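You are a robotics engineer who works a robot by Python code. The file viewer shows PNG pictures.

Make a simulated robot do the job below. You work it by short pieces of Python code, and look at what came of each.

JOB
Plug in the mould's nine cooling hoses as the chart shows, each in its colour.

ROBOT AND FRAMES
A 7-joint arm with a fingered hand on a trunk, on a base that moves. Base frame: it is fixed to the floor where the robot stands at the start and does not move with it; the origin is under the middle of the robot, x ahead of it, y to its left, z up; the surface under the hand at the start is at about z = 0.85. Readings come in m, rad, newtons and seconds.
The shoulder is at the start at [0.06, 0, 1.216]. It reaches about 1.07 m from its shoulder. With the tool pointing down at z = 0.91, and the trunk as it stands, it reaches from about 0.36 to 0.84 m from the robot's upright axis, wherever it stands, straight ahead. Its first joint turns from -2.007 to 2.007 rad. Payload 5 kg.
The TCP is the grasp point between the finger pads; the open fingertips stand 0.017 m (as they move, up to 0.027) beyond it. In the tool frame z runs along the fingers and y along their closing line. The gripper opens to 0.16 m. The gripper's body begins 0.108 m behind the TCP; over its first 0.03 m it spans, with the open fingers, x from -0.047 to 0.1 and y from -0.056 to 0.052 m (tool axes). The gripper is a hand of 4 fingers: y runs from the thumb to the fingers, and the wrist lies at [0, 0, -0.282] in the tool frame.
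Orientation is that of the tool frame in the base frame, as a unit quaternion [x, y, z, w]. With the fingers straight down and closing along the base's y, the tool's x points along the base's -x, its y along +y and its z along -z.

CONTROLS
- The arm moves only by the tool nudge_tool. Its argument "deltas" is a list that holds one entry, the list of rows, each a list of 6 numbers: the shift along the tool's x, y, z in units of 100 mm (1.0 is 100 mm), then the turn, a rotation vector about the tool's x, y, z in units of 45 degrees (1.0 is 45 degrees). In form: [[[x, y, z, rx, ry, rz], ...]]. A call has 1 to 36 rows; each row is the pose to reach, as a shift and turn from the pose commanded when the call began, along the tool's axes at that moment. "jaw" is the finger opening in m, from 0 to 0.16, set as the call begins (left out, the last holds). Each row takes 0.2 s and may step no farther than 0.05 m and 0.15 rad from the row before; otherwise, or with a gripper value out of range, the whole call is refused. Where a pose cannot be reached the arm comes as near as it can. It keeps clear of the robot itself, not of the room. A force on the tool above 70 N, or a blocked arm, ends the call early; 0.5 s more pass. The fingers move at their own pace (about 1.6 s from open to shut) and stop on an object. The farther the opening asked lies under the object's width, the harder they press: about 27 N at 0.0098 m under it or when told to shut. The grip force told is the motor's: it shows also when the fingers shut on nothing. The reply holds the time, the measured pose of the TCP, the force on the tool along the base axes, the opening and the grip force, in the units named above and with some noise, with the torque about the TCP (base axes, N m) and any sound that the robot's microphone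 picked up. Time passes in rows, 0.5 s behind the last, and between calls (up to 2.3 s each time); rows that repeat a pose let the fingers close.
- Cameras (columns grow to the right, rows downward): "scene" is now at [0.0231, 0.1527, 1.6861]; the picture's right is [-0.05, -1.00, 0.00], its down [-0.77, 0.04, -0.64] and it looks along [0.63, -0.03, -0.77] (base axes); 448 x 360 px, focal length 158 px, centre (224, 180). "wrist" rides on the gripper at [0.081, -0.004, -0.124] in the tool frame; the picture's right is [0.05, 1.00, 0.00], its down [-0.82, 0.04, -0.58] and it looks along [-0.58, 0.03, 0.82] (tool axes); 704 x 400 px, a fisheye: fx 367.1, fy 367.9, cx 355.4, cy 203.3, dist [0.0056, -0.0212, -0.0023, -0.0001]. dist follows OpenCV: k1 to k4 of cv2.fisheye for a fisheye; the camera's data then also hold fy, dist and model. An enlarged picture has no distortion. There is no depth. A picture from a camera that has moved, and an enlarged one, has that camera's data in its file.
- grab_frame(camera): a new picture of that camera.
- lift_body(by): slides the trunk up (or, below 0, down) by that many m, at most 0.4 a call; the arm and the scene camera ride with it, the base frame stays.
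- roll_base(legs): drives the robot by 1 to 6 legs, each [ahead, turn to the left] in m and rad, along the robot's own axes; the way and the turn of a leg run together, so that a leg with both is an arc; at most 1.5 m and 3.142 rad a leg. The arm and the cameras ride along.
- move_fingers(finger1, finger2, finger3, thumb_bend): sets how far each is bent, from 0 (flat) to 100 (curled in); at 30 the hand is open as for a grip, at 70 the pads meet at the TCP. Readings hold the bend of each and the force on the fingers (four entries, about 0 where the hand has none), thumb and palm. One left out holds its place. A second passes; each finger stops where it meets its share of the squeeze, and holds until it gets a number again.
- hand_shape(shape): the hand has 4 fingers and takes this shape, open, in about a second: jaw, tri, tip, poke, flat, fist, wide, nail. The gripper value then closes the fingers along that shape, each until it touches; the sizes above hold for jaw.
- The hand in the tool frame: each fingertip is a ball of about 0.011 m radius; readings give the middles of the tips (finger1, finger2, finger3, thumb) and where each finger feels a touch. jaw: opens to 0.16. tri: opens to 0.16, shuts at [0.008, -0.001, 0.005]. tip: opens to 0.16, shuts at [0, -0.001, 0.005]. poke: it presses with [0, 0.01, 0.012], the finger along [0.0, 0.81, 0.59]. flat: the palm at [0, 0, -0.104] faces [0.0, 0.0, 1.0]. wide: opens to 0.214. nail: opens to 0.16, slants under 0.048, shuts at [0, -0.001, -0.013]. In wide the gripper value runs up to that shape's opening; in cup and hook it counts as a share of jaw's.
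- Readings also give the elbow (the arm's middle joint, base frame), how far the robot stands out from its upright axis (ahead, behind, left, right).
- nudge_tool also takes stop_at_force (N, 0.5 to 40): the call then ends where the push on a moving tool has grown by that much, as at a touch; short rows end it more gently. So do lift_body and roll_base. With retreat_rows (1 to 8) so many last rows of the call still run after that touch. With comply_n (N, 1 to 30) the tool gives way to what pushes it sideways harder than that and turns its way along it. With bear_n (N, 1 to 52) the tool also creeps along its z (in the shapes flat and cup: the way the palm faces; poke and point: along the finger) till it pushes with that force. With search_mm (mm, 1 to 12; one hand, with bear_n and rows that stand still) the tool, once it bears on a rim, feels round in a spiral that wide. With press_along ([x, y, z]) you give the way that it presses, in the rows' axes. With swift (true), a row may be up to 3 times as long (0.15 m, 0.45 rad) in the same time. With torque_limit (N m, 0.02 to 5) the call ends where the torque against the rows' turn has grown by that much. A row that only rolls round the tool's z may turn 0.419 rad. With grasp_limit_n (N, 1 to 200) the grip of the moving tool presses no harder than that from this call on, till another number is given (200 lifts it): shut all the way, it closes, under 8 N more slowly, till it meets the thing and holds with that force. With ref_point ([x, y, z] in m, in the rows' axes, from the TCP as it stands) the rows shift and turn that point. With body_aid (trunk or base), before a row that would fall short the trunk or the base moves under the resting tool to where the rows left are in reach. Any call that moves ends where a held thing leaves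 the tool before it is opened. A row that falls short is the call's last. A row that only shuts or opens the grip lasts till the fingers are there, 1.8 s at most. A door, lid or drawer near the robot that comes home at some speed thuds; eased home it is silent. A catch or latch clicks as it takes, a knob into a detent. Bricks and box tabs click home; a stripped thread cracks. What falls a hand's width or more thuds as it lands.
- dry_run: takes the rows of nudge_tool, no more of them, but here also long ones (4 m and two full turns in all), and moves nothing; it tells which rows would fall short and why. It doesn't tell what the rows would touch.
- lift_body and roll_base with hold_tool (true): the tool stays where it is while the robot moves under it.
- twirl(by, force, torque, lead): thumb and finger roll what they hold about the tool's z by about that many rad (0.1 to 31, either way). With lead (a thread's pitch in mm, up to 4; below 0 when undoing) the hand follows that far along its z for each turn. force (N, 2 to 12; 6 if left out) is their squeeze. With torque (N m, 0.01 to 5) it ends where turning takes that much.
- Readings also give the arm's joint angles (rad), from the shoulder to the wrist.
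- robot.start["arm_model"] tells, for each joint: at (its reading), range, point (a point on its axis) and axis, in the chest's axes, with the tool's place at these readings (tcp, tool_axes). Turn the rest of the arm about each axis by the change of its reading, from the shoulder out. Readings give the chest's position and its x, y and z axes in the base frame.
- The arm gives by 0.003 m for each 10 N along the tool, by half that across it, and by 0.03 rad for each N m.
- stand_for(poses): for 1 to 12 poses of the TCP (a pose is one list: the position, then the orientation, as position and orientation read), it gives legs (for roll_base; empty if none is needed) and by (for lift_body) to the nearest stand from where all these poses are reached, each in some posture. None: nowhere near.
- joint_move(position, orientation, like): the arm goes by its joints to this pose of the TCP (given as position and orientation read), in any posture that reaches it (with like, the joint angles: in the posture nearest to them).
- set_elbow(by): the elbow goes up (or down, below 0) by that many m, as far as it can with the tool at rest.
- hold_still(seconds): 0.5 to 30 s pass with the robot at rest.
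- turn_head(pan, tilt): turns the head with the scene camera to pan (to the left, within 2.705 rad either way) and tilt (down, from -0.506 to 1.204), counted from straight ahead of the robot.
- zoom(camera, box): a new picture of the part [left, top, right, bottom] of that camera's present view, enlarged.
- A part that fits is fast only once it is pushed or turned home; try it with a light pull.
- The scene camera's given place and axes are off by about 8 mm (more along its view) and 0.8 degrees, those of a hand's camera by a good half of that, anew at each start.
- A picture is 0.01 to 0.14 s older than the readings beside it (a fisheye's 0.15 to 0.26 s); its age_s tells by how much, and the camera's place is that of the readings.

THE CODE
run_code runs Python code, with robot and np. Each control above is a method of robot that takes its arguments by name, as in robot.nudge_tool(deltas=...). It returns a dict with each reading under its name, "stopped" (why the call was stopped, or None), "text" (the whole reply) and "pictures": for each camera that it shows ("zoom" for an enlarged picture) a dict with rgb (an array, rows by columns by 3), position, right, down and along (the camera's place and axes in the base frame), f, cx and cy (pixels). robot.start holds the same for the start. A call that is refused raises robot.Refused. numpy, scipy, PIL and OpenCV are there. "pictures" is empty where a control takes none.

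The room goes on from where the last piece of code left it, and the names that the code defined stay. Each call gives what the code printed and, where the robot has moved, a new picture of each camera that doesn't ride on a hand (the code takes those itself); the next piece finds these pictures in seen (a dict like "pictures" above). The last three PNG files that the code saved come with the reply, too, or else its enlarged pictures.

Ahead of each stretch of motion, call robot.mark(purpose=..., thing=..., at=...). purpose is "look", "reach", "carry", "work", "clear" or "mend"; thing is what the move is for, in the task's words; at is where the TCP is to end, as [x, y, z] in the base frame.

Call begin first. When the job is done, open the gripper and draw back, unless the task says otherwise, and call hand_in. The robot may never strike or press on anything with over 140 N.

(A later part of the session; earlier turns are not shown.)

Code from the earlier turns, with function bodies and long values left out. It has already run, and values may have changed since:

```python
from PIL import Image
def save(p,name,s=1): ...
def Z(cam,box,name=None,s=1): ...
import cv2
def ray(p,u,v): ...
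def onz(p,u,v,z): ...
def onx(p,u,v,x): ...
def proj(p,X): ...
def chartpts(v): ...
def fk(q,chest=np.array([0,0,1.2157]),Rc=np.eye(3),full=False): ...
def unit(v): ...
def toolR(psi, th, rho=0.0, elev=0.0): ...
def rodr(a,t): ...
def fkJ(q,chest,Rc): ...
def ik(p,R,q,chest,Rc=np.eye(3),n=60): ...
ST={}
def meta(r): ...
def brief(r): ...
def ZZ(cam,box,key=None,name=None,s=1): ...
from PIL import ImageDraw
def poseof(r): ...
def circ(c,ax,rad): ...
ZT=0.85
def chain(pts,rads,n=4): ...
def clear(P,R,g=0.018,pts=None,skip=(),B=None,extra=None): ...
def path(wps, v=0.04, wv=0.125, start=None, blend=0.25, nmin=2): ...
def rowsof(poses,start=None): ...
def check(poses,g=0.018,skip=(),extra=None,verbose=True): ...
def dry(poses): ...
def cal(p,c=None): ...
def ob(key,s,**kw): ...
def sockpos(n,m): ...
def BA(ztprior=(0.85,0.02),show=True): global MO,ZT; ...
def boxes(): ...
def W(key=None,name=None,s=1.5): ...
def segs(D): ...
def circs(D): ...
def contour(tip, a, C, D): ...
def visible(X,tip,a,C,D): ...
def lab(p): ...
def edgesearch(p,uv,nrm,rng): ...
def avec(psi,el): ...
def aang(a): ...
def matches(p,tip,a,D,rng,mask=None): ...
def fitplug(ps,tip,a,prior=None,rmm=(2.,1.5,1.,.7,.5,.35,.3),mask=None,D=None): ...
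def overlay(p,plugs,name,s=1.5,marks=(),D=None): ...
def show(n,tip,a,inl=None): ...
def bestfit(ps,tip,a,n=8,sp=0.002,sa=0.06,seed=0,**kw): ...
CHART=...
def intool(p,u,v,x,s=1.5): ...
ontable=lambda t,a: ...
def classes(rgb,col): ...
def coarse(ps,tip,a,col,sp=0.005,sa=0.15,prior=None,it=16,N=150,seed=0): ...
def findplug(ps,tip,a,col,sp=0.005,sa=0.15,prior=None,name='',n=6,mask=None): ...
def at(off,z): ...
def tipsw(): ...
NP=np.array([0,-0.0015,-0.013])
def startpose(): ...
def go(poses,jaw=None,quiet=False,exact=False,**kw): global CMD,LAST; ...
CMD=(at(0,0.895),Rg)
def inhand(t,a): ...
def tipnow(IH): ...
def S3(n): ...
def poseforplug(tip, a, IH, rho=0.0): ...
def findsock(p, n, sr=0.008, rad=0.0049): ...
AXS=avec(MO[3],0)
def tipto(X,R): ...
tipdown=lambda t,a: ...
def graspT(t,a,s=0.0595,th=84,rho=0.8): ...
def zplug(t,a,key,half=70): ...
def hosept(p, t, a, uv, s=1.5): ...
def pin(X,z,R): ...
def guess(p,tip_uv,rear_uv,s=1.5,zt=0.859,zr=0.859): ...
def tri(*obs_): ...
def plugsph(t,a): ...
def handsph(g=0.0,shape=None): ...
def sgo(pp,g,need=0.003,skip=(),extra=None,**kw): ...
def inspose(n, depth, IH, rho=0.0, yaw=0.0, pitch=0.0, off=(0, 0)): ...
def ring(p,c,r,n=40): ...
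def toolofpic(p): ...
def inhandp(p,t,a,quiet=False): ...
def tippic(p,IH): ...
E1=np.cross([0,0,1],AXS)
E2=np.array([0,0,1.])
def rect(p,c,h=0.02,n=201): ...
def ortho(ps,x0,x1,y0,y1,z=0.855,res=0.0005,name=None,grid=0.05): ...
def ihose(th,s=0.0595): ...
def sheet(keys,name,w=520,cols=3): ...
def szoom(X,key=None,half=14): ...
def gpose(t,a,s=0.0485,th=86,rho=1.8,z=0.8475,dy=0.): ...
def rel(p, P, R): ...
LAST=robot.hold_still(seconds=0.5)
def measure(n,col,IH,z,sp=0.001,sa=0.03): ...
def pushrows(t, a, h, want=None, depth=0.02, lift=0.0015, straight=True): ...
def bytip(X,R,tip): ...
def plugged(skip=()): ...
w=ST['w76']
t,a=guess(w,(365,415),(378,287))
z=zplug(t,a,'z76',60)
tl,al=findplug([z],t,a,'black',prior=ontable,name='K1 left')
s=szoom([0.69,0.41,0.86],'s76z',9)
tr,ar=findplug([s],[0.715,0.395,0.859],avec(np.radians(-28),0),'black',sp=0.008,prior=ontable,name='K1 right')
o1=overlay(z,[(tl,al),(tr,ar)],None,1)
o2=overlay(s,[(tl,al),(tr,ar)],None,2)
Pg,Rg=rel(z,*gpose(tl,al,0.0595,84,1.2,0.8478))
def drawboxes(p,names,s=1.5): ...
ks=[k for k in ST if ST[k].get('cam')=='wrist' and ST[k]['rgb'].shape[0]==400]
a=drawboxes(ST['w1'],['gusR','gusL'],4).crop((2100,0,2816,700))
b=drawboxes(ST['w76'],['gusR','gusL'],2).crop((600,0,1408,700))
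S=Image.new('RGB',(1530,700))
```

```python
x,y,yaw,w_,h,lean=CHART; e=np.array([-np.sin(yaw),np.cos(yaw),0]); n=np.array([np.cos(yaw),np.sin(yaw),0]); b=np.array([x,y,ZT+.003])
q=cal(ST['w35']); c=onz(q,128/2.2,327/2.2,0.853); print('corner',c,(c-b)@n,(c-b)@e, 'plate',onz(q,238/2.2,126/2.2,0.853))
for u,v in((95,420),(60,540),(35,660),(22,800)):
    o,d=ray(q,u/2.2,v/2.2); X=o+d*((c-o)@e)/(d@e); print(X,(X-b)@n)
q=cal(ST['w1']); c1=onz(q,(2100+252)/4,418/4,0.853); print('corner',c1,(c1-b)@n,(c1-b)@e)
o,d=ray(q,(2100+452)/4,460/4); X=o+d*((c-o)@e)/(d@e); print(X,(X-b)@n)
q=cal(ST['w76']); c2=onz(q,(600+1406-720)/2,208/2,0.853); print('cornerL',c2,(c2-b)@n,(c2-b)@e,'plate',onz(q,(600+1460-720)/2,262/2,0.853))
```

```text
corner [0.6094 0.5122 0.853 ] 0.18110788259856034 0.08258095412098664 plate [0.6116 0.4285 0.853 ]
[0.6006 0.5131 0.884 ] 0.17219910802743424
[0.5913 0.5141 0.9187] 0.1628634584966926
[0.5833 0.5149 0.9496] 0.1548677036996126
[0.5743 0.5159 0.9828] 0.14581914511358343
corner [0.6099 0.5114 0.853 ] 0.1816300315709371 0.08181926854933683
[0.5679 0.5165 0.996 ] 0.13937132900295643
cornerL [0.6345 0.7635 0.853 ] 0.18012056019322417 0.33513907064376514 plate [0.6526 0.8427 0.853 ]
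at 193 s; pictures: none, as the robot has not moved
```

```python
_boxes0=boxes
def boxes():
    B=_boxes0(); x,y,yaw,w_,h,lean=CHART; e=np.array([-np.sin(yaw),np.cos(yaw),0]); n=np.array([np.cos(yaw),np.sin(yaw),0]); b=np.array([x,y,ZT+.003])
    u=unit(np.array([0,0,1.])-0.275*n); f=np.cross(e,u)
    for ee,nm in((0.083,'gusR'),(0.337,'gusL')): B[nm]=(b+e*ee+n*0.181+u*0.11-f*0.035,np.stack([f,e,u],1),np.array([0.035,0.002,0.11]))
    B['plate']=(b+e*w_/2+n*0.096-[0,0,0.0015],np.stack([n,e,[0,0,1]],1),np.array([0.096,w_/2,0.0015]))
    return B
print(clear(Pg,Rg,0.017,skip=('table',),extra=dict(plugged(),nb=plugsph(tr,ar)))[:5])
robot.mark(purpose='reach',thing='black hose behind its plug (for socket 11)',at=[float(x) for x in Pg])
P0,R0=CMD
pp=[(P0+[0,-0.003,0.010],R0)]+path([(Pg+[0,0.001,0.026],Rg)],start=(P0+[0,-0.003,0.010],R0),v=0.015,wv=0.1)
r=sgo(pp,0.05,skip=('table',),jaw=0.018,exact=True); tipsw()
w=W('w77','w77.png',1.3); z=zplug(tl,al,'z77',60)
t1,a1=findplug([z],tl,al,'black',sp=0.006,sa=0.1,prior=ontable,name='K1 left')
overlay(z,[(t1,a1)],'o.png',1)
```

```text
[(0.0017, 'th', 'nb'), (0.0097, 'cam', 'gusR'), (0.0107, 'f3', 'p9'), (0.0248, 'wr', 'chart'), (0.0377, 'f3', 'mbase')]
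7 rows; ik err 0.0001 q [-0.17  0.9   0.28  1.59 -0.63  0.71 -0.88] 
  clear: [(-0.0035, ('f3', 'p9'), 6), (0.0135, ('cam', 'gusR'), 6), (0.0295, ('fore', 'chart'), 6), (0.033, ('fore', 'top'), 0), (0.0336, ('wr', 'chart'), 6), (0.035, ('wr', 'top'), 0)]
NOT RUN
[[0.0304, 0.1222, -0.0118], [-0.0004, 0.0537, 0.0049], [-0.03, 0.1248, -0.0151], [-0.0006, -0.0568, 0.0032]] [0.0, 0.0, 0.1, 0.1, 2.9, 0.0] z [0.9358, 0.8972, 0.9337, 0.8671]
K1 left tip [0.7441 0.4622 0.8573] psi -9.7 el -1.2 inl (80, 697)
at 193 s; pictures: w77.png, o.png
```

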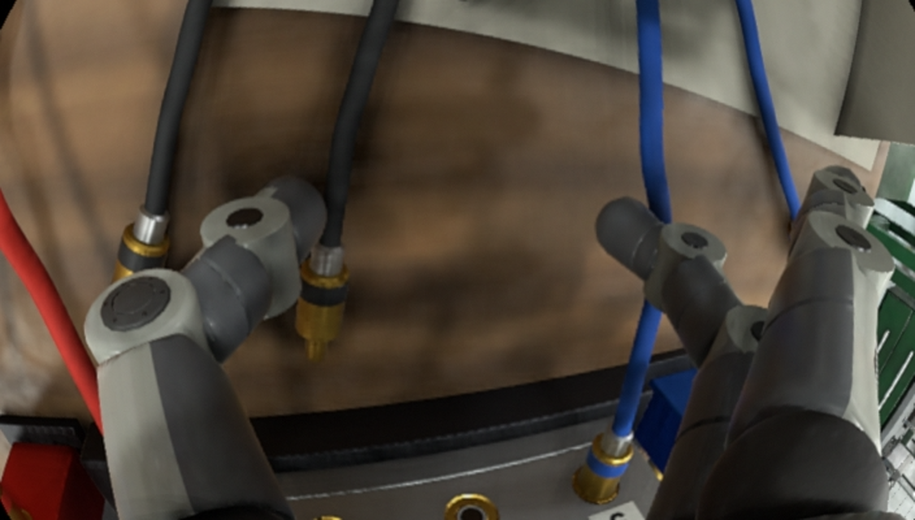

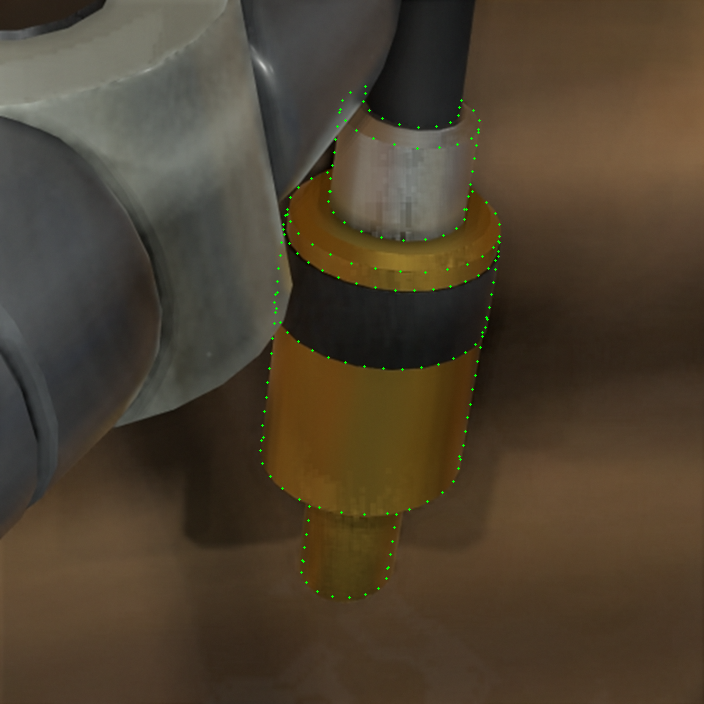

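```python
def gpose(t,a,s=0.0485,th=86,rho=1.8,z=0.8475,dy=0.,psi=None):
    psi=np.degrees(aang(a)[0]) if psi is None else psi; R=toolR(psi,th,rho); left=np.array([-np.sin(np.radians(psi)),np.cos(np.radians(psi)),0])
    X=t-a*s+left*dy; P=X-R@NP; P[2]=z; return P,R
Pg,Rg=rel(z,*gpose(t1,a1,0.060,85,1.2,0.8478,psi=3))
pp=[(P0+[0,-0.003,0.010],R0)]+path([(Pg+[0,0.0,0.024],Rg)],start=(P0+[0,-0.003,0.010],R0),v=0.015,wv=0.1)
r=sgo(pp,0.05,skip=('table',),jaw=0.019,exact=True); tipsw()
w=W('w77','w77.png',1.3); z=zplug(tl,al,'z77',60)
t1,a1=findplug([z],tl,al,'black',sp=0.006,sa=0.1,prior=ontable,name='K1 left')
overlay(z,[(t1,a1)],'o.png',1)
```

```text
6 rows; ik err 0.0001 q [-0.11  0.91  0.35  1.59 -0.67  0.74 -1.11] 
  clear: [(0.0185, ('f3', 'p9'), 5), (0.0293, ('f1', 'plate'), 5), (0.0323, ('cam', 'gusR'), 5), (0.033, ('fore', 'top'), 0), (0.0337, ('fore', 'chart'), 5), (0.035, ('wr', 'top'), 0)]
t 194.8 pos [0.688, 0.4758, 0.872] F [0.3, 0.2, 1.2] T [0.06, -0.03, 0.05] gap 0.0228 gf 5.6 q [-0.105, 0.909, 0.353, 1.593, -0.667, 0.733, -1.107] stopped None
  > joints allow a turn about the tool's z of: [5.411, -2.094]
  err mm [-0.4  1.3  0.5] deg 0.28
[[0.0301, 0.1212, -0.0118], [0.0002, 0.0198, -0.0114], [-0.03, 0.1248, -0.0151], [0.0002, -0.0248, -0.0139]] [0.0, 0.0, 0.0, 0.0, 0.1, 0.1] z [0.8843, 0.8838, 0.8928, 0.8852]
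K1 left tip [0.7449 0.4622 0.8583] psi -9.0 el -0.4 inl (85, 531)
at 195 s; pictures: scene, w77.png, o.png
```

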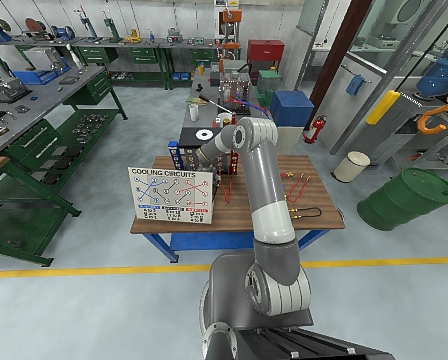

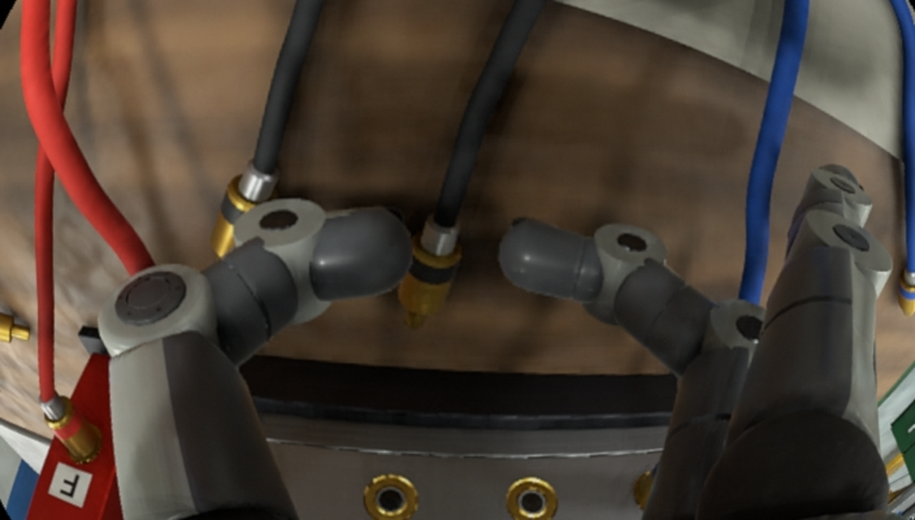

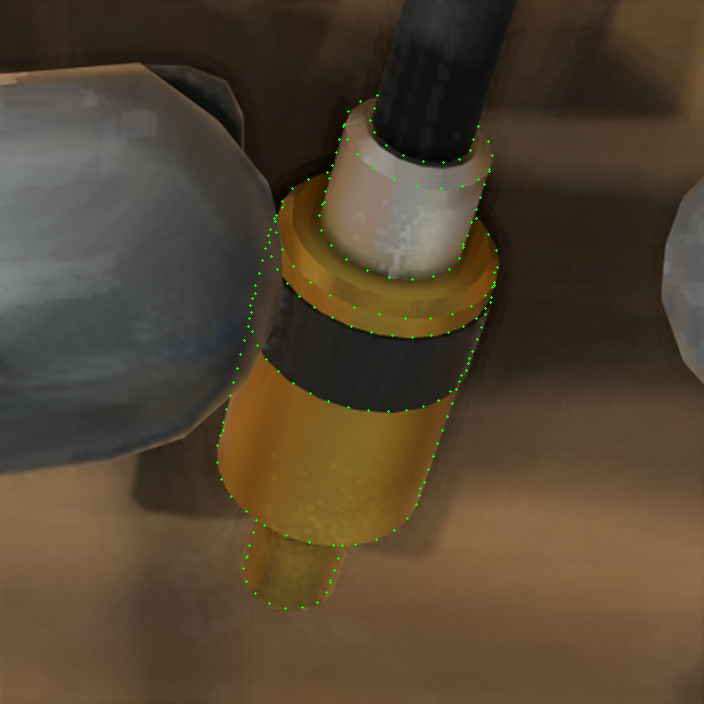

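```python
Pg,Rg=rel(z,*gpose(t1,a1,0.060,85,1.2,0.8478,psi=3))
r=go(path([(Pg+[0,0,0.004],Rg)],v=0.014)+[(Pg,Rg)],exact=True); tipsw()
w=W('w78','w78.png',1.3); z=ZZ('wrist',[280,130,430,310],'z78')
t2,a2=findplug([z],t1,a1,'black',sp=0.002,sa=0.05,prior=ontable,name='K1 left'); inhandp(z,t2,a2)
overlay(z,[(t2,a2)],'o.png',1)
```

```text
t 196.3 pos [0.6879, 0.4727, 0.85] F [-0.3, 0.2, 4.5] T [0.21, -0.09, -0.04] gap 0.0201 gf 0.0 q [-0.108, 0.949, 0.339, 1.587, -0.672, 0.688, -1.086] stopped None
  > joints allow a turn about the tool's z of: [5.411, -2.094]
  err mm [-0.6  0.4  2.8] deg 0.54
[[0.03, 0.1256, -0.015], [0.0002, 0.0198, -0.0114], [-0.0303, 0.1263, -0.0161], [0.0003, -0.0221, -0.0144]] [0.1, 0.1, 0.0, 0.1, 0.0, 0.0] z [0.8659, 0.8619, 0.8725, 0.8637]
K1 left tip [0.7445 0.462  0.8582] psi -9.0 el -0.4 inl (94, 455)
  in hand: s 0.0591 off [ 0.0003 -0.      0.0034] theta 84.7 yaw -12.0 tip [-0.0572 -0.0138 -0.0043]
at 196 s; pictures: scene, w78.png, o.png
```

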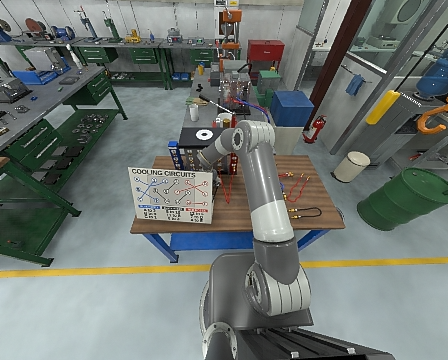

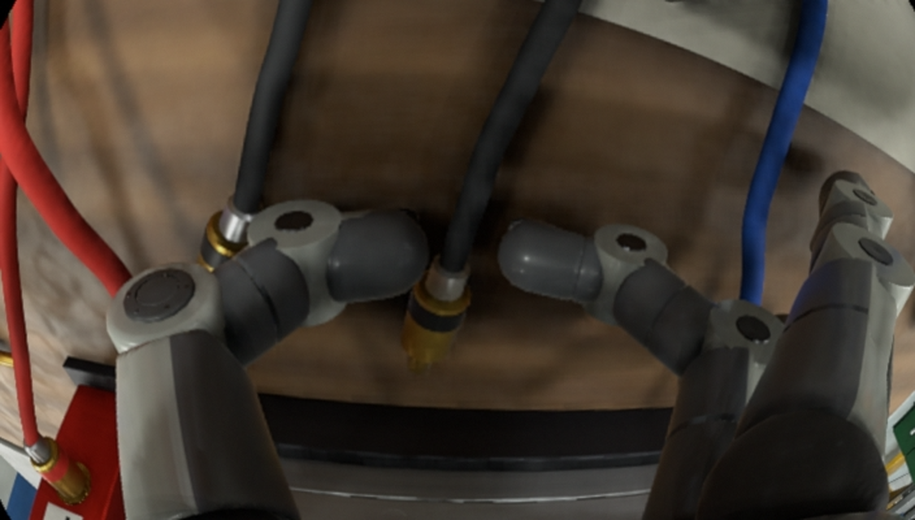

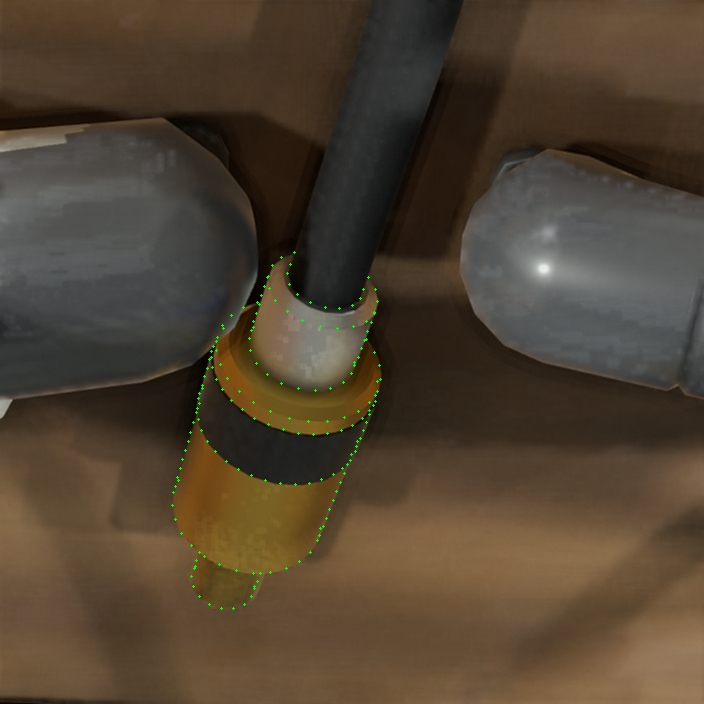

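```python
P0,R0=CMD; P0=P0-[0,0,0.0015]
r=go([(P0,R0)]*4,jaw=0.0,exact=True); tipsw()
z=ZZ('wrist',[280,130,430,310],'z79')
robot.mark(purpose='carry',thing='black hose plug to socket 11',at=[0.75,0.456,0.905])
r=go([(P0+[0,-h*0.3,h],R0) for h in(0.005,0.012,0.022,0.034,0.046,0.054)],exact=True); tipsw()
z=ZZ('wrist',[280,130,430,310],'z80'); w=W('w80','w80.png',1.3)
sheet(['z79','z80'],'o.png',w=600,cols=2)
```

```text
t 197.7 pos [0.6886, 0.4729, 0.8502] F [0.3, 1.0, 6.6] T [0.28, -0.03, -0.08] gap 0.0029 gf 19.2 q [-0.106, 0.949, 0.34, 1.588, -0.67, 0.684, -1.086] stopped None
  > mean force: [0.42, 0.6, 6.2]
  > touch: [-, [0.0062, 0.0024, -0.0009], -, [0.0013, -0.0108, -0.0051]]
  > joints allow a turn about the tool's z of: [5.411, -2.094]
  err mm [0.1 0.6 4.5] deg 0.65
[[0.03, 0.1256, -0.015], [-0.0002, 0.0088, -0.0104], [-0.0306, 0.1269, -0.0174], [-0.0003, -0.0189, -0.0141]] [0.0, 2.0, 0.0, 0.1, 1.9, 0.0] z [0.8664, 0.8608, 0.8743, 0.8637]
t 199.7 pos [0.6871, 0.4564, 0.8986] F [-0.5, 5.0, -2.3] T [-0.27, 0.06, 0.18] gap 0.0001 gf 26.8 q [-0.065, 0.852, 0.368, 1.625, -0.663, 0.771, -1.157] stopped None
  > touch: [-, [-0.0065, 0.0006, -0.0089], -, [-0.0082, -0.0079, -0.011]]
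  > joints allow a turn about the tool's z of: [5.585, -2.094]
  err mm [-1.4  0.3 -1.1] deg 0.55
[[0.0299, 0.0952, 0.0043], [-0.0006, 0.007, -0.0117], [-0.0297, 0.102, 0.0006], [-0.0004, -0.0151, -0.0135]] [0.0, 1.4, 0.0, 0.0, 2.2, 0.0] z [0.8935, 0.9104, 0.9023, 0.9118]
at 200 s; pictures: scene, w80.png, o.png
```

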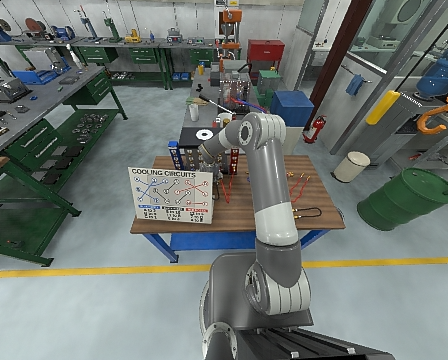

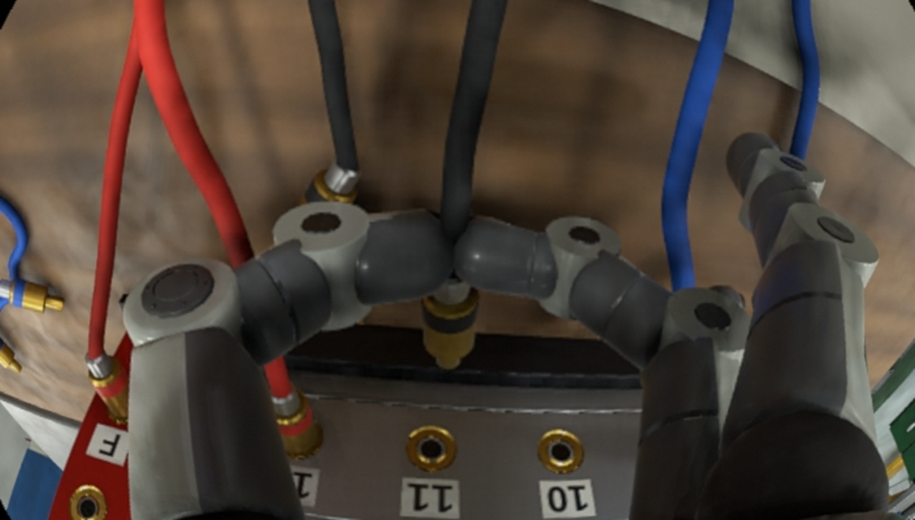

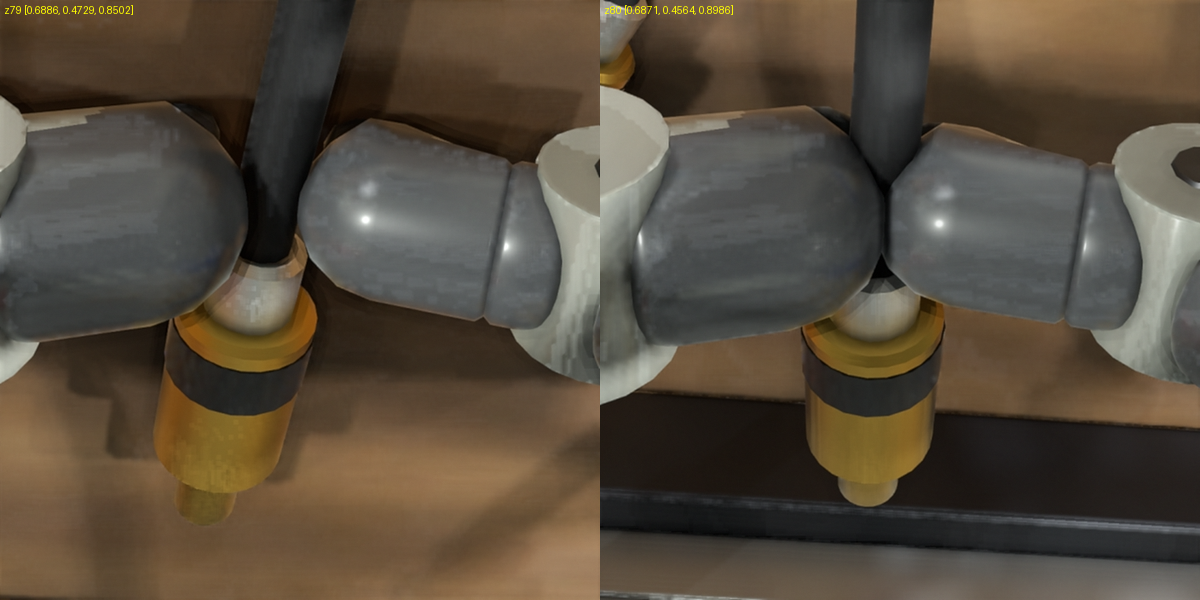

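```python
P,R=toolofpic(z); t6,a6=findplug([z],P+R@ihose(81)[0],R@ihose(81)[1],'black',sp=0.003,sa=0.08,name='held'); IH=inhandp(z,t6,a6)
wps=[(np.array([0.693,0.458,0.96]),toolR(3,85,6,0)),(np.array([0.72,0.45,1.06]),toolR(0,84,6,6)),(np.array([0.745,0.44,1.18]),toolR(-3,84,3,25)),(np.array([0.75,0.40,1.285]),toolR(-8,84,0,42)),(np.array([0.735,0.21,1.28]),toolR(-15,84,0,42))]
pp=path(wps,v=0.033)
r=sgo(pp,0.004,need=0.006,exact=True)
if r:
    tipsw(); s=ZZ('scene',[180,100,320,230],'s81','s81.png',2)
```

```text
held tip [0.7437 0.4589 0.904 ] psi 4.5 el -5.9 inl (89, 351)
  in hand: s 0.0606 off [ 0.0004 -0.0019  0.0023] theta 79.3 yaw 1.0 tip [-0.0591 -0.0024  0.0005]
20 rows; ik err 0.0002 q [ 0.11  0.04  0.13  1.97 -0.74  0.43 -0.9 ] 
  clear: [(0.0112, ('cam', 'chart'), 2), (0.0187, ('f3', 'top'), 6), (0.0249, ('f3', 'p9'), 0), (0.0335, ('f3', 'mould'), 6), (0.0421, ('th', 'p12'), 0), (0.049, ('palm', 'top'), 3)]
t 204.2 pos [0.734, 0.2091, 1.2808] F [-0.3, -1.1, -1.1] T [0.02, 0.02, 0.03] gap 0.0001 gf 26.6 q [0.093, 0.042, 0.112, 1.972, -0.728, 0.436, -0.908] stopped None
  > touch: [-, [-0.0075, 0.0011, -0.0087], -, [-0.0079, -0.007, -0.0116]]
  > joints allow a turn about the tool's z of: [3.84, -2.094]
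  err mm [-1.  -0.9  0.8] deg 0.27
[[0.0299, 0.0952, 0.0043], [0.0004, 0.0061, -0.0123], [-0.0294, 0.094, 0.0049], [-0.0004, -0.0151, -0.0135]] [0.0, 1.8, 0.0, 0.1, 2.7, 0.0] z [1.2558, 1.2888, 1.2993, 1.2902]
at 204 s; pictures: scene, s81.png
```

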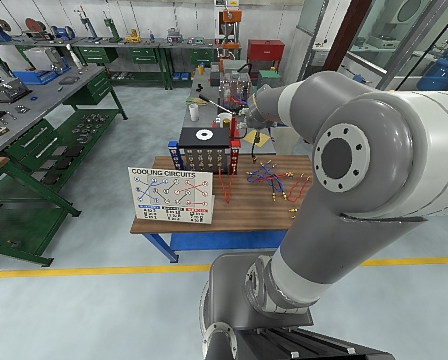

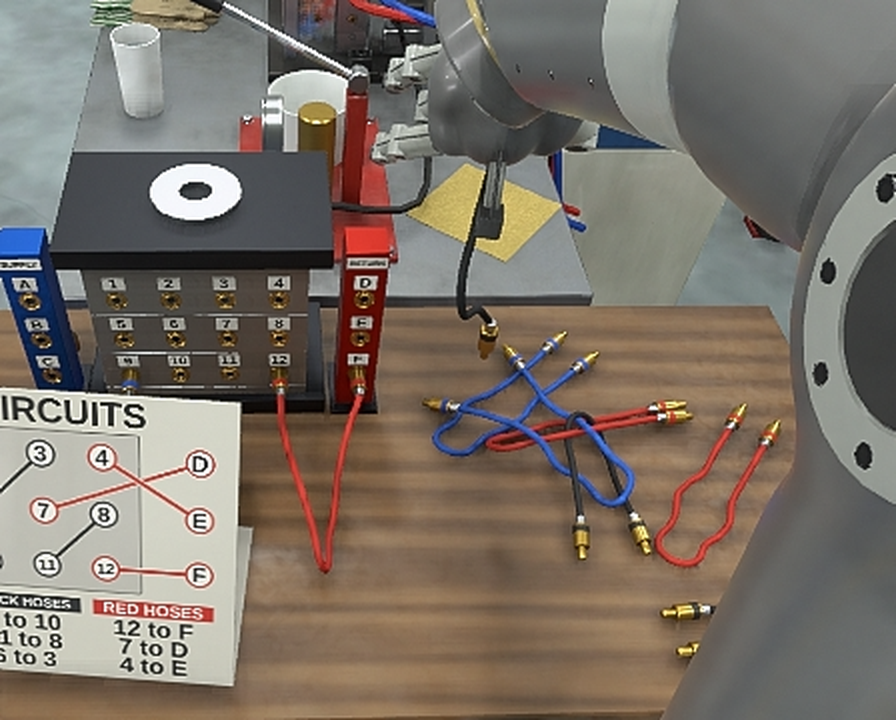

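```python
def hanging(p,u,v,col,zs=(0.9,0.95,1.0,1.05),s_=2):
    o,d=ray(cal(p),u/s_,v/s_); s=szoom(o+d*(zs[1]-o[2])/d[2],None,9); res=[]
    for zz in zs:
        c=o+d*(zz-o[2])/d[2]; res.append(findplug([s],c+[0,0,-0.025],np.array([0.01,0.05,-1.]),col,sp=0.012,sa=0.25,name='free %.2f'%zz))
    overlay(s,res,'o.png',1.5); return res
s=ZZ('scene',[180,100,320,230],'s81b','s81.png',2)
res=hanging(s,487,338,'black')
```

```text
free 0.90 tip [0.7283 0.1778 1.0026] psi -146.9 el -88.4 inl (134, 651)
free 0.95 tip [0.7281 0.1778 1.0028] psi -146.2 el -88.4 inl (133, 575)
free 1.00 tip [0.7282 0.1778 1.0026] psi -146.9 el -88.4 inl (134, 500)
free 1.05 tip [0.7283 0.1778 1.0026] psi -146.8 el -88.4 inl (134, 430)
at 208 s; pictures: s81.png, o.png
```

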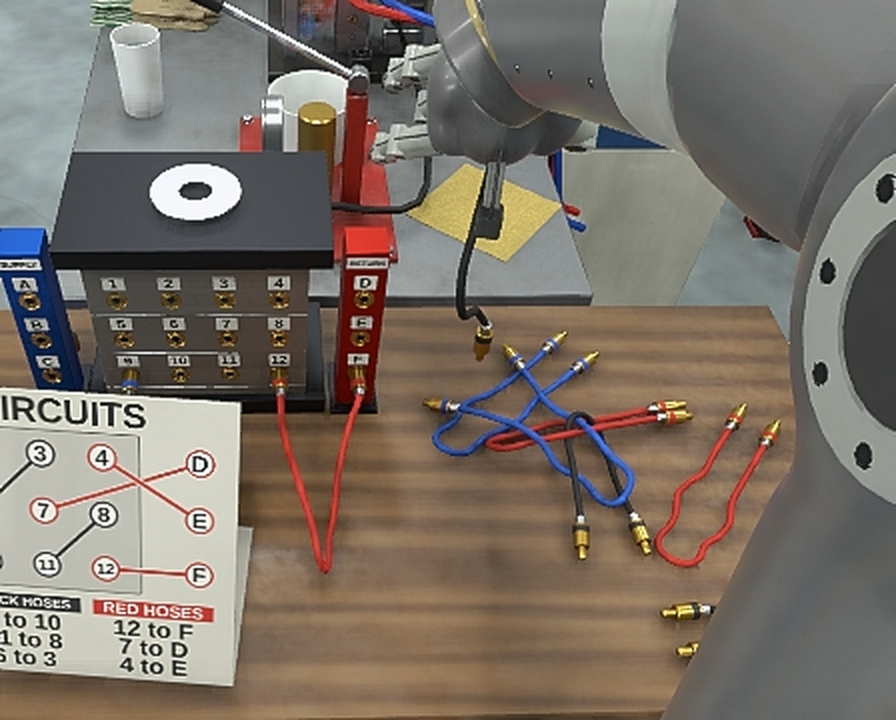

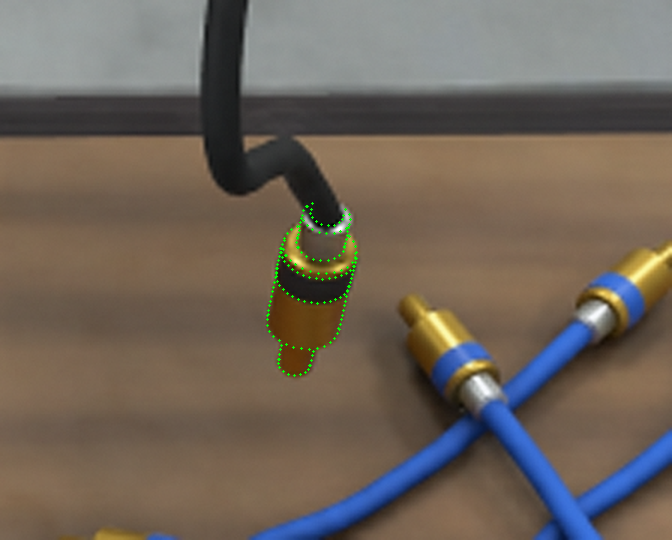

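```python
P11,R11=inspose('11',-0.018,IH,2,1)
wps=[(np.array([0.672,0.195,1.145]),toolR(-15,84,0,40)),(np.array([0.68,0.27,1.055]),toolR(-12,84,0,20)),(np.array([0.70,0.38,0.99]),toolR(-4,84,2,3)),(np.array([0.712,0.452,0.955]),toolR(0,82,3,0)),(P11,R11)]
pp=path(wps,v=0.028)
r=sgo(pp,0.004,need=0.005,exact=True)
if r:
    tipsw(); w=W('w82','w82.png',1.3); z=ZLAST=ZZ('wrist',[280,150,430,330],'z82')
    s=ZZ('scene',[195,150,275,220],'s82','s82.png',1.5)
    t,a,h,IH=measure('11','black',IH,z)
```

```text
21 rows; ik err 0.0001 q [-0.05  0.86  0.39  1.62 -0.77  0.68 -0.97] 
  clear: [(0.0108, ('f3', 'p9'), 20), (0.0187, ('th', 'p12'), 20), (0.0208, ('cam', 'chart'), 16), (0.0366, ('f1', 'table'), 20), (0.0373, ('f3', 'mould'), 20), (0.0381, ('f3', 'mbase'), 20)]
t 214.9 pos [0.7179, 0.4594, 0.904] F [-0.5, -0.7, -0.3] T [0.02, 0.02, 0.02] gap 0.0001 gf 12.3 q [-0.019, 0.862, 0.426, 1.623, -0.805, 0.686, -0.955] stopped None
  > touch: [-, [-0.0075, 0.0011, -0.0087], -, [-0.0082, -0.0082, -0.0107]]
  > joints allow a turn about the tool's z of: [5.411, -2.269]
  err mm [-1.   0.7  0.5] deg 0.33
[[0.0297, 0.0928, 0.0049], [0.0, 0.0062, -0.0106], [-0.0298, 0.0928, 0.0042], [-0.0004, -0.0151, -0.0135]] [0.1, 0.7, 0.1, 0.0, 1.4, 0.1] z [0.8971, 0.9146, 0.909, 0.9167]
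held tip [0.7749 0.4566 0.9134] psi 0.1 el -0.3 inl 68
  in hand: s 0.0608 off [ 0.0006 -0.0017  0.0033] theta 78.9 yaw -0.1 tip [-0.059  -0.0033  0.002 ]
  hole off [1.3 1.1] r 5.4 sc 0.76  tip-hole mm [-20.2  -0.6  -1.6]
at 215 s; pictures: scene, w82.png, s82.png, o.png
```

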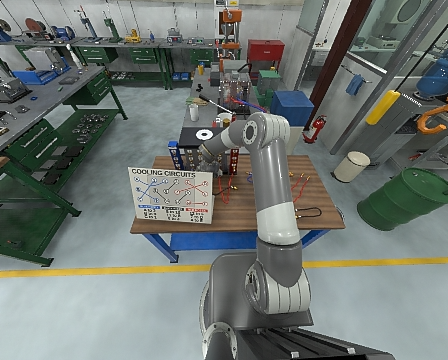

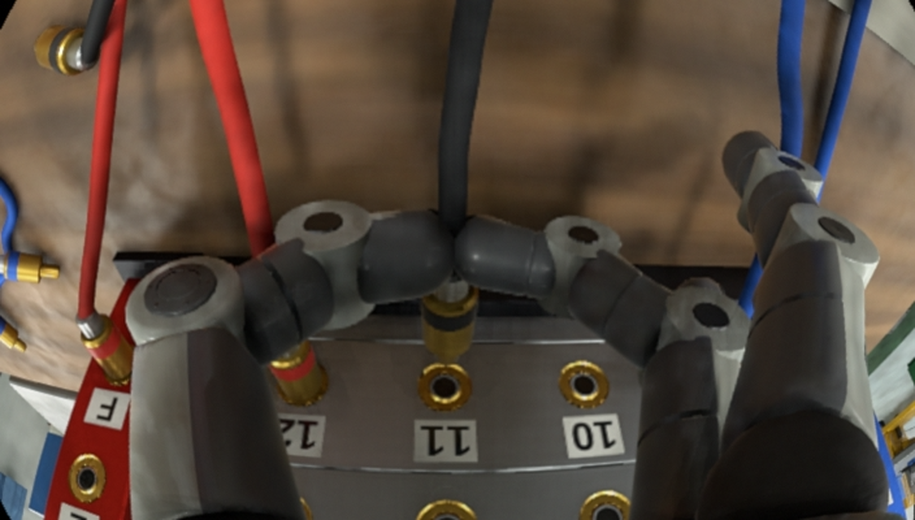

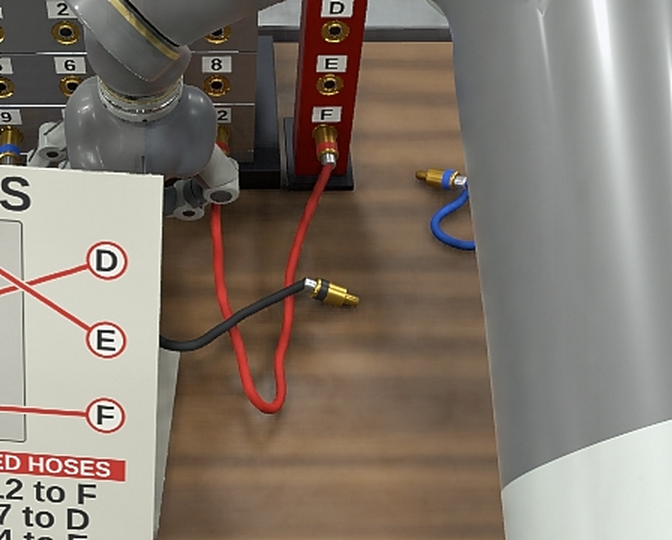

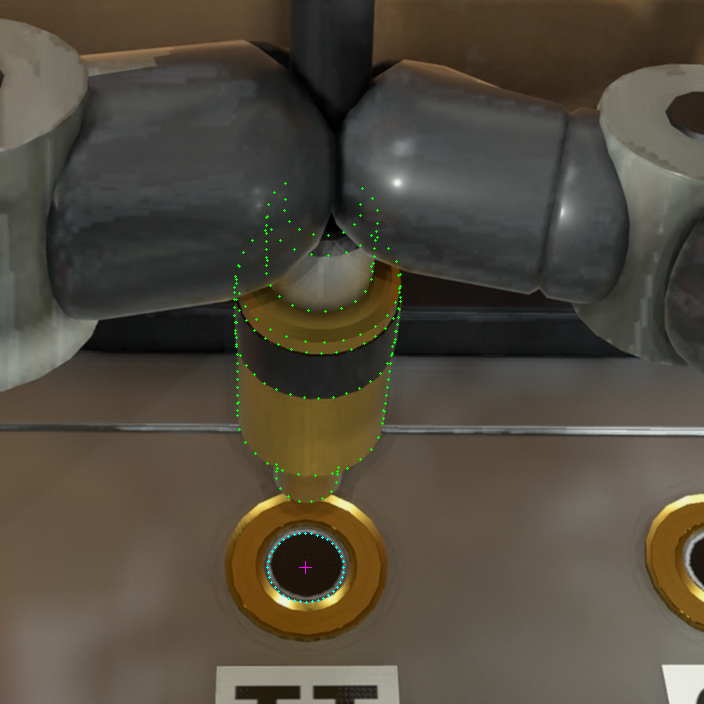

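```python
pp=pushrows(t,a,h,want=avec(np.radians(1.2),0),depth=0.022)
check(pp[:-3],0.004,extra=plugged())
robot.mark(purpose='work',thing='push black plug into socket 11',at=[float(x) for x in pp[-3][0]])
r=go(pp,exact=True,stop_at_force=28); tipsw()
z=ZZ('wrist',[280,150,430,330],'z83','z83.png'); w=W('w83','w83.png',1.3)
```

```text
9 rows; ik err 0.0001 q [-0.02  0.93  0.44  1.49 -0.81  0.76 -1.05] 
  clear: [(0.0038, ('f3', 'p9'), 7), (0.0049, ('f3', 'mould'), 8), (0.0053, ('th', 'p12'), 5), (0.0149, ('palm', 'mould'), 8), (0.02, ('palm', 'top'), 8), (0.0209, ('f1', 'p9'), 8)]
t 217.9 pos [0.7376, 0.4622, 0.9023] F [-9.1, -1.3, 0.6] T [-0.03, -0.11, -0.02] gap 0.0001 gf 27.0 q [-0.026, 0.908, 0.428, 1.536, -0.806, 0.742, -1.016] stopped stopped in row 11: the force on the tool changed by as much as was asked; the commanded pose now lies on the row's line, as far along as the tool got
  > touch: [-, [-0.0074, 0.0012, -0.0093], -, [-0.0075, -0.0087, -0.0099]]
  > joints allow a turn about the tool's z of: [5.411, -2.094]
  > stopped in row 11: the force on the tool changed by as much as was asked; the commanded pose now lies on the row's line, as far along as the tool got
  err mm [-23.5   2.9  -3.9] deg 0.47
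[[0.03, 0.094, 0.0046], [0.0, 0.0062, -0.0106], [-0.0306, 0.0936, 0.0044], [-0.0004, -0.0151, -0.0135]] [0.1, 2.4, 0.0, 0.0, 3.3, 0.0] z [0.8953, 0.9129, 0.9068, 0.9151]
at 218 s; pictures: scene, z83.png, w83.png
```

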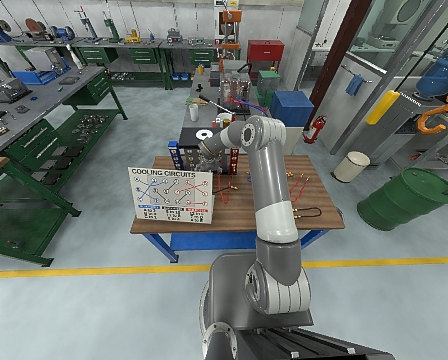

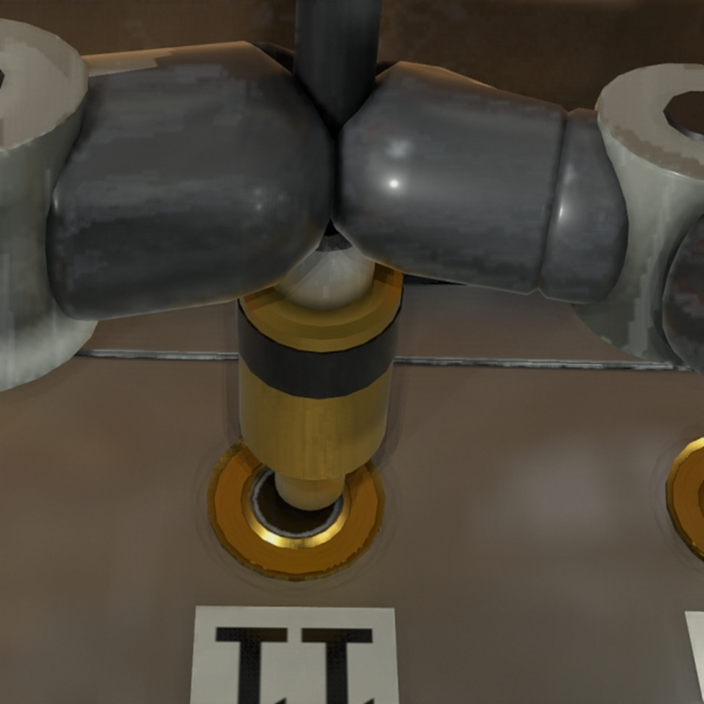

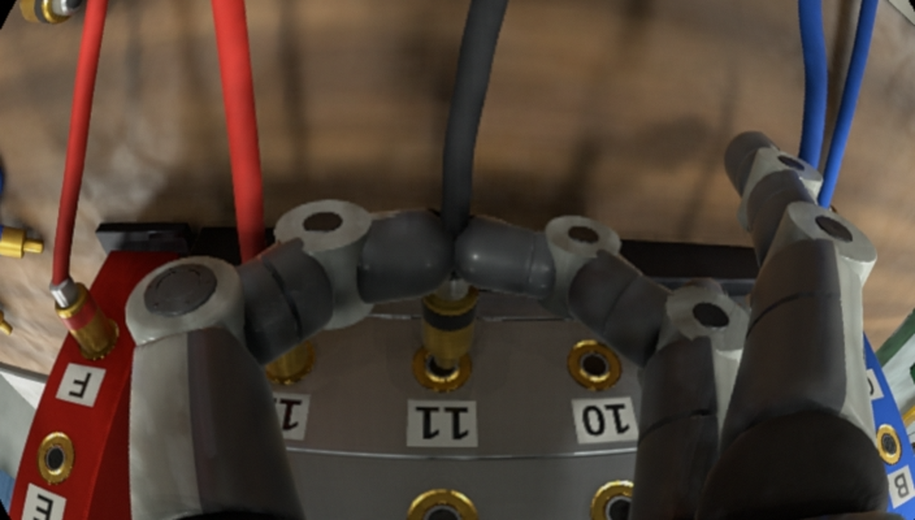

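```python
def ringfit(z,n,t,a,c0=None,sr=0.004):
    # centre of socket n's brass ring, leaving out what the plug hides
    N=401; im,uv=rect(z,S3(n),0.02,N); g=np.linspace(-0.02,0.02,N); Y,Zz=np.meshgrid(g,g); X=S3(n)+Y[...,None]*E1+Zz[...,None]*E2
    C=cal(z)['position']; D=X-C; D/=np.linalg.norm(D,axis=-1,keepdims=True); hid=np.zeros((N,N),bool)
    for s in np.arange(0.0,0.056,0.002):
        r_=0.0052 if s<0.013 else 0.0102; v=t-a*s-C; hid|=np.linalg.norm(v-(D@v)[...,None]*D,axis=-1)<r_
    L=cv2.cvtColor(cv2.GaussianBlur(im,(0,0),1.2),cv2.COLOR_RGB2LAB).astype(np.float32); gy=np.stack([np.gradient(L[...,k],axis=1) for k in range(3)],-1); gz=np.stack([np.gradient(L[...,k],axis=0) for k in range(3)],-1)
    th=np.linspace(0,2*np.pi,120,endpoint=False); cs,sn=np.cos(th),np.sin(th); best=(-1,None)
    for cy in np.arange(-sr,sr,0.0002):
        for cz in np.arange(-sr,sr,0.0002):
            tot=0
            for r_,wt in((0.0049,1.),(0.0117,1.5)):
                j=np.round((cy+r_*cs+.02)/.0001).astype(int); i=np.round((cz+r_*sn+.02)/.0001).astype(int)
                m=np.linalg.norm(gy[i,j]*cs[:,None]+gz[i,j]*sn[:,None],axis=1); tot+=wt*(np.minimum(m,8)*~hid[i,j]).sum()
            if tot>best[0]: best=(tot,(cy,cz))
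    return np.array(best[1])
def measure2(n,IH,z,sp=0.0007,sa=0.02):
    t,a=tippic(z,IH); t,a,inl=max([bestfit([z],t,a,n=6,sp=sp,sa=sa,seed=sd,rmm=(.8,.5,.35,.3,.25)) for sd in range(2)],key=lambda o:o[2]); show('held',t,a,inl); ih=inhandp(z,t,a)
    c0=ringfit(z,n,t,a); h=S3(n)+c0[0]*E1+c0[1]*E2; print('  hole off',np.round(c0*1000,1),' tip-hole mm',np.round((t-h)*1000,1))
    im=overlay(z,[(t,a)],None,1,marks=[h]); d=ImageDraw.Draw(im)
    for r0 in(0.0049,0.0117):
        for u,v in ring(z,h,r0): d.ellipse([u-1,v-1,u+1,v+1],fill='cyan')
    im.save('o.png'); return t,a,h,ih
ZLAST=z; t,a,h,IH2=measure2('11',IH,z)
print(ringfit(ST['z82'],'11',*tippic(ST['z82'],IH)))
```

```text
held tip [0.798  0.4584 0.9123] psi 0.6 el 1.8 inl 60
  in hand: s 0.0616 off [ 0.0008 -0.0016  0.0049] theta 81.1 yaw 0.1 tip [-0.0601 -0.003   0.0014]
  hole off [1.  1.8]  tip-hole mm [ 2.9  1.6 -3.3]
[0.0014 0.0006]
at 218 s; pictures: o.png
```

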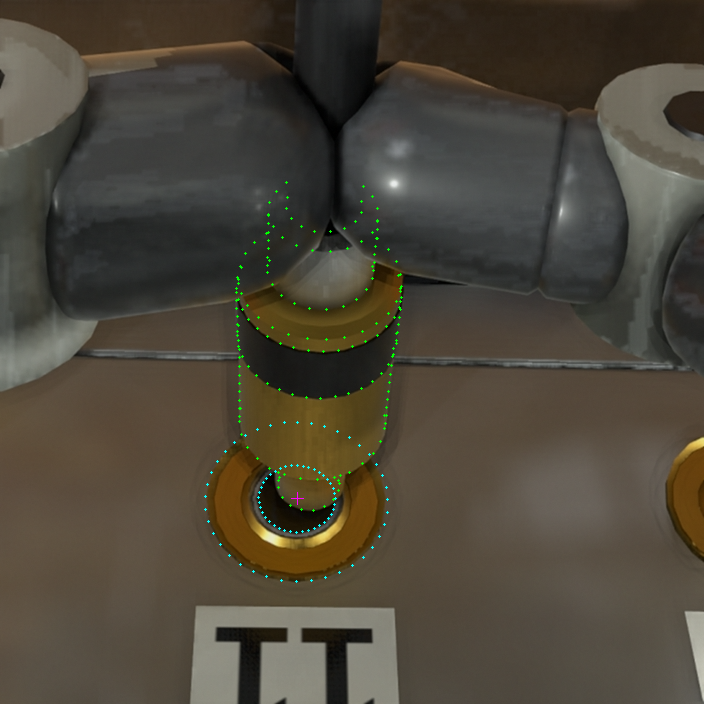

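```python
P0,R0=poseof(LAST); CMD=None
# the commanded pose lies about 3.5 mm ahead of the measured one (9 N)
Pc=P0+AXS*0.0035+[0,-0.0006,0.001]
CMD=(Pc,R0)
robot.mark(purpose='mend',thing='centre black plug on socket 11',at=[float(x) for x in P0+AXS*0.014])
Pn=Pc-AXS*0.0055+[0,-0.0014,0.0005]
r=go([(Pc-AXS*0.004,R0),(Pn,R0)],exact=True)
z=ZLAST=ZZ('wrist',[280,150,430,330],'z84'); t,a,h,IH2=measure2('11',IH,z)
```

```text
t 219.5 pos [0.7369, 0.4596, 0.9044] F [0.1, -0.1, -1.1] T [0.02, 0.04, 0.02] gap 0.0001 gf 11.9 q [-0.023, 0.897, 0.428, 1.552, -0.805, 0.735, -1.012] stopped None
  > joints allow a turn about the tool's z of: [5.411, -2.094]
  err mm [ 1.3 -0.6  0.6] deg 0.11
held tip [0.7943 0.4578 0.9109] psi 0.9 el -0.5 inl 59
  in hand: s 0.0620 off [ 0.001  -0.0016  0.0049] theta 78.8 yaw 0.2 tip [-0.0598 -0.003   0.0039]
  hole off [1. 0.]  tip-hole mm [-0.8  1.  -3. ]
at 220 s; pictures: scene, o.png
```

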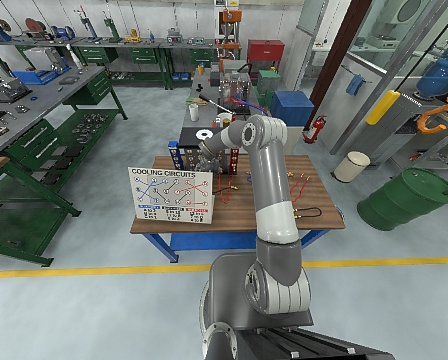

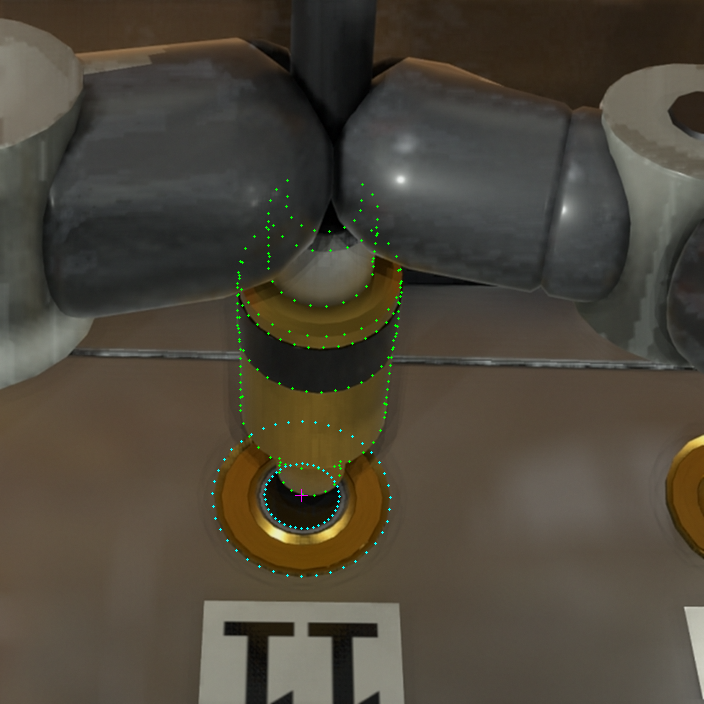

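```python
P0,R0=CMD; Pn=P0+[0,-0.001,0.0025]
r=go([(Pn,R0)],exact=True,quiet=True)
robot.mark(purpose='work',thing='push black plug into socket 11',at=[float(x) for x in Pn+AXS*0.015])
r=robot.nudge_tool(deltas=[[[0,0,0,0,0,0]]*3],bear_n=24,search_mm=3,press_along=[float(x) for x in R0.T@AXS]); LAST=r; CMD=None; brief(r); tipsw()
z=ZZ('wrist',[280,150,430,330],'z85','z85.png')
```

```text
t 224.9 pos [0.7524, 0.4591, 0.9062] F [-7.7, -0.2, 0.1] T [-0.02, -0.02, 0.02] gap 0.0001 gf 27.4 q [-0.054, 0.895, 0.384, 1.546, -0.819, 0.667, -0.923] stopped stopped in row 3: it sank and bears again, or is held from two sides; the commanded pose is now the measured one
  > mean force: [-7.01, -0.09, -0.61]
  > touch: [-, [-0.0067, 0.0017, -0.0085], -, [-0.0074, -0.0074, -0.0101]]
  > joints allow a turn about the tool's z of: [5.411, -2.269]
  > the tool went since the first touch: [0.0111, 0.0008, -0.001]
  > heard: snap
  > stopped in row 3: it sank and bears again, or is held from two sides; the commanded pose is now the measured one
[[0.03, 0.094, 0.0046], [0.0004, 0.0066, -0.011], [-0.0298, 0.0951, 0.005], [0.0, -0.0139, -0.0123]] [0.0, 1.8, 0.2, 0.0, 1.5, 0.0] z [0.8979, 0.917, 0.9122, 0.9176]
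at 225 s; pictures: scene, z85.png
```

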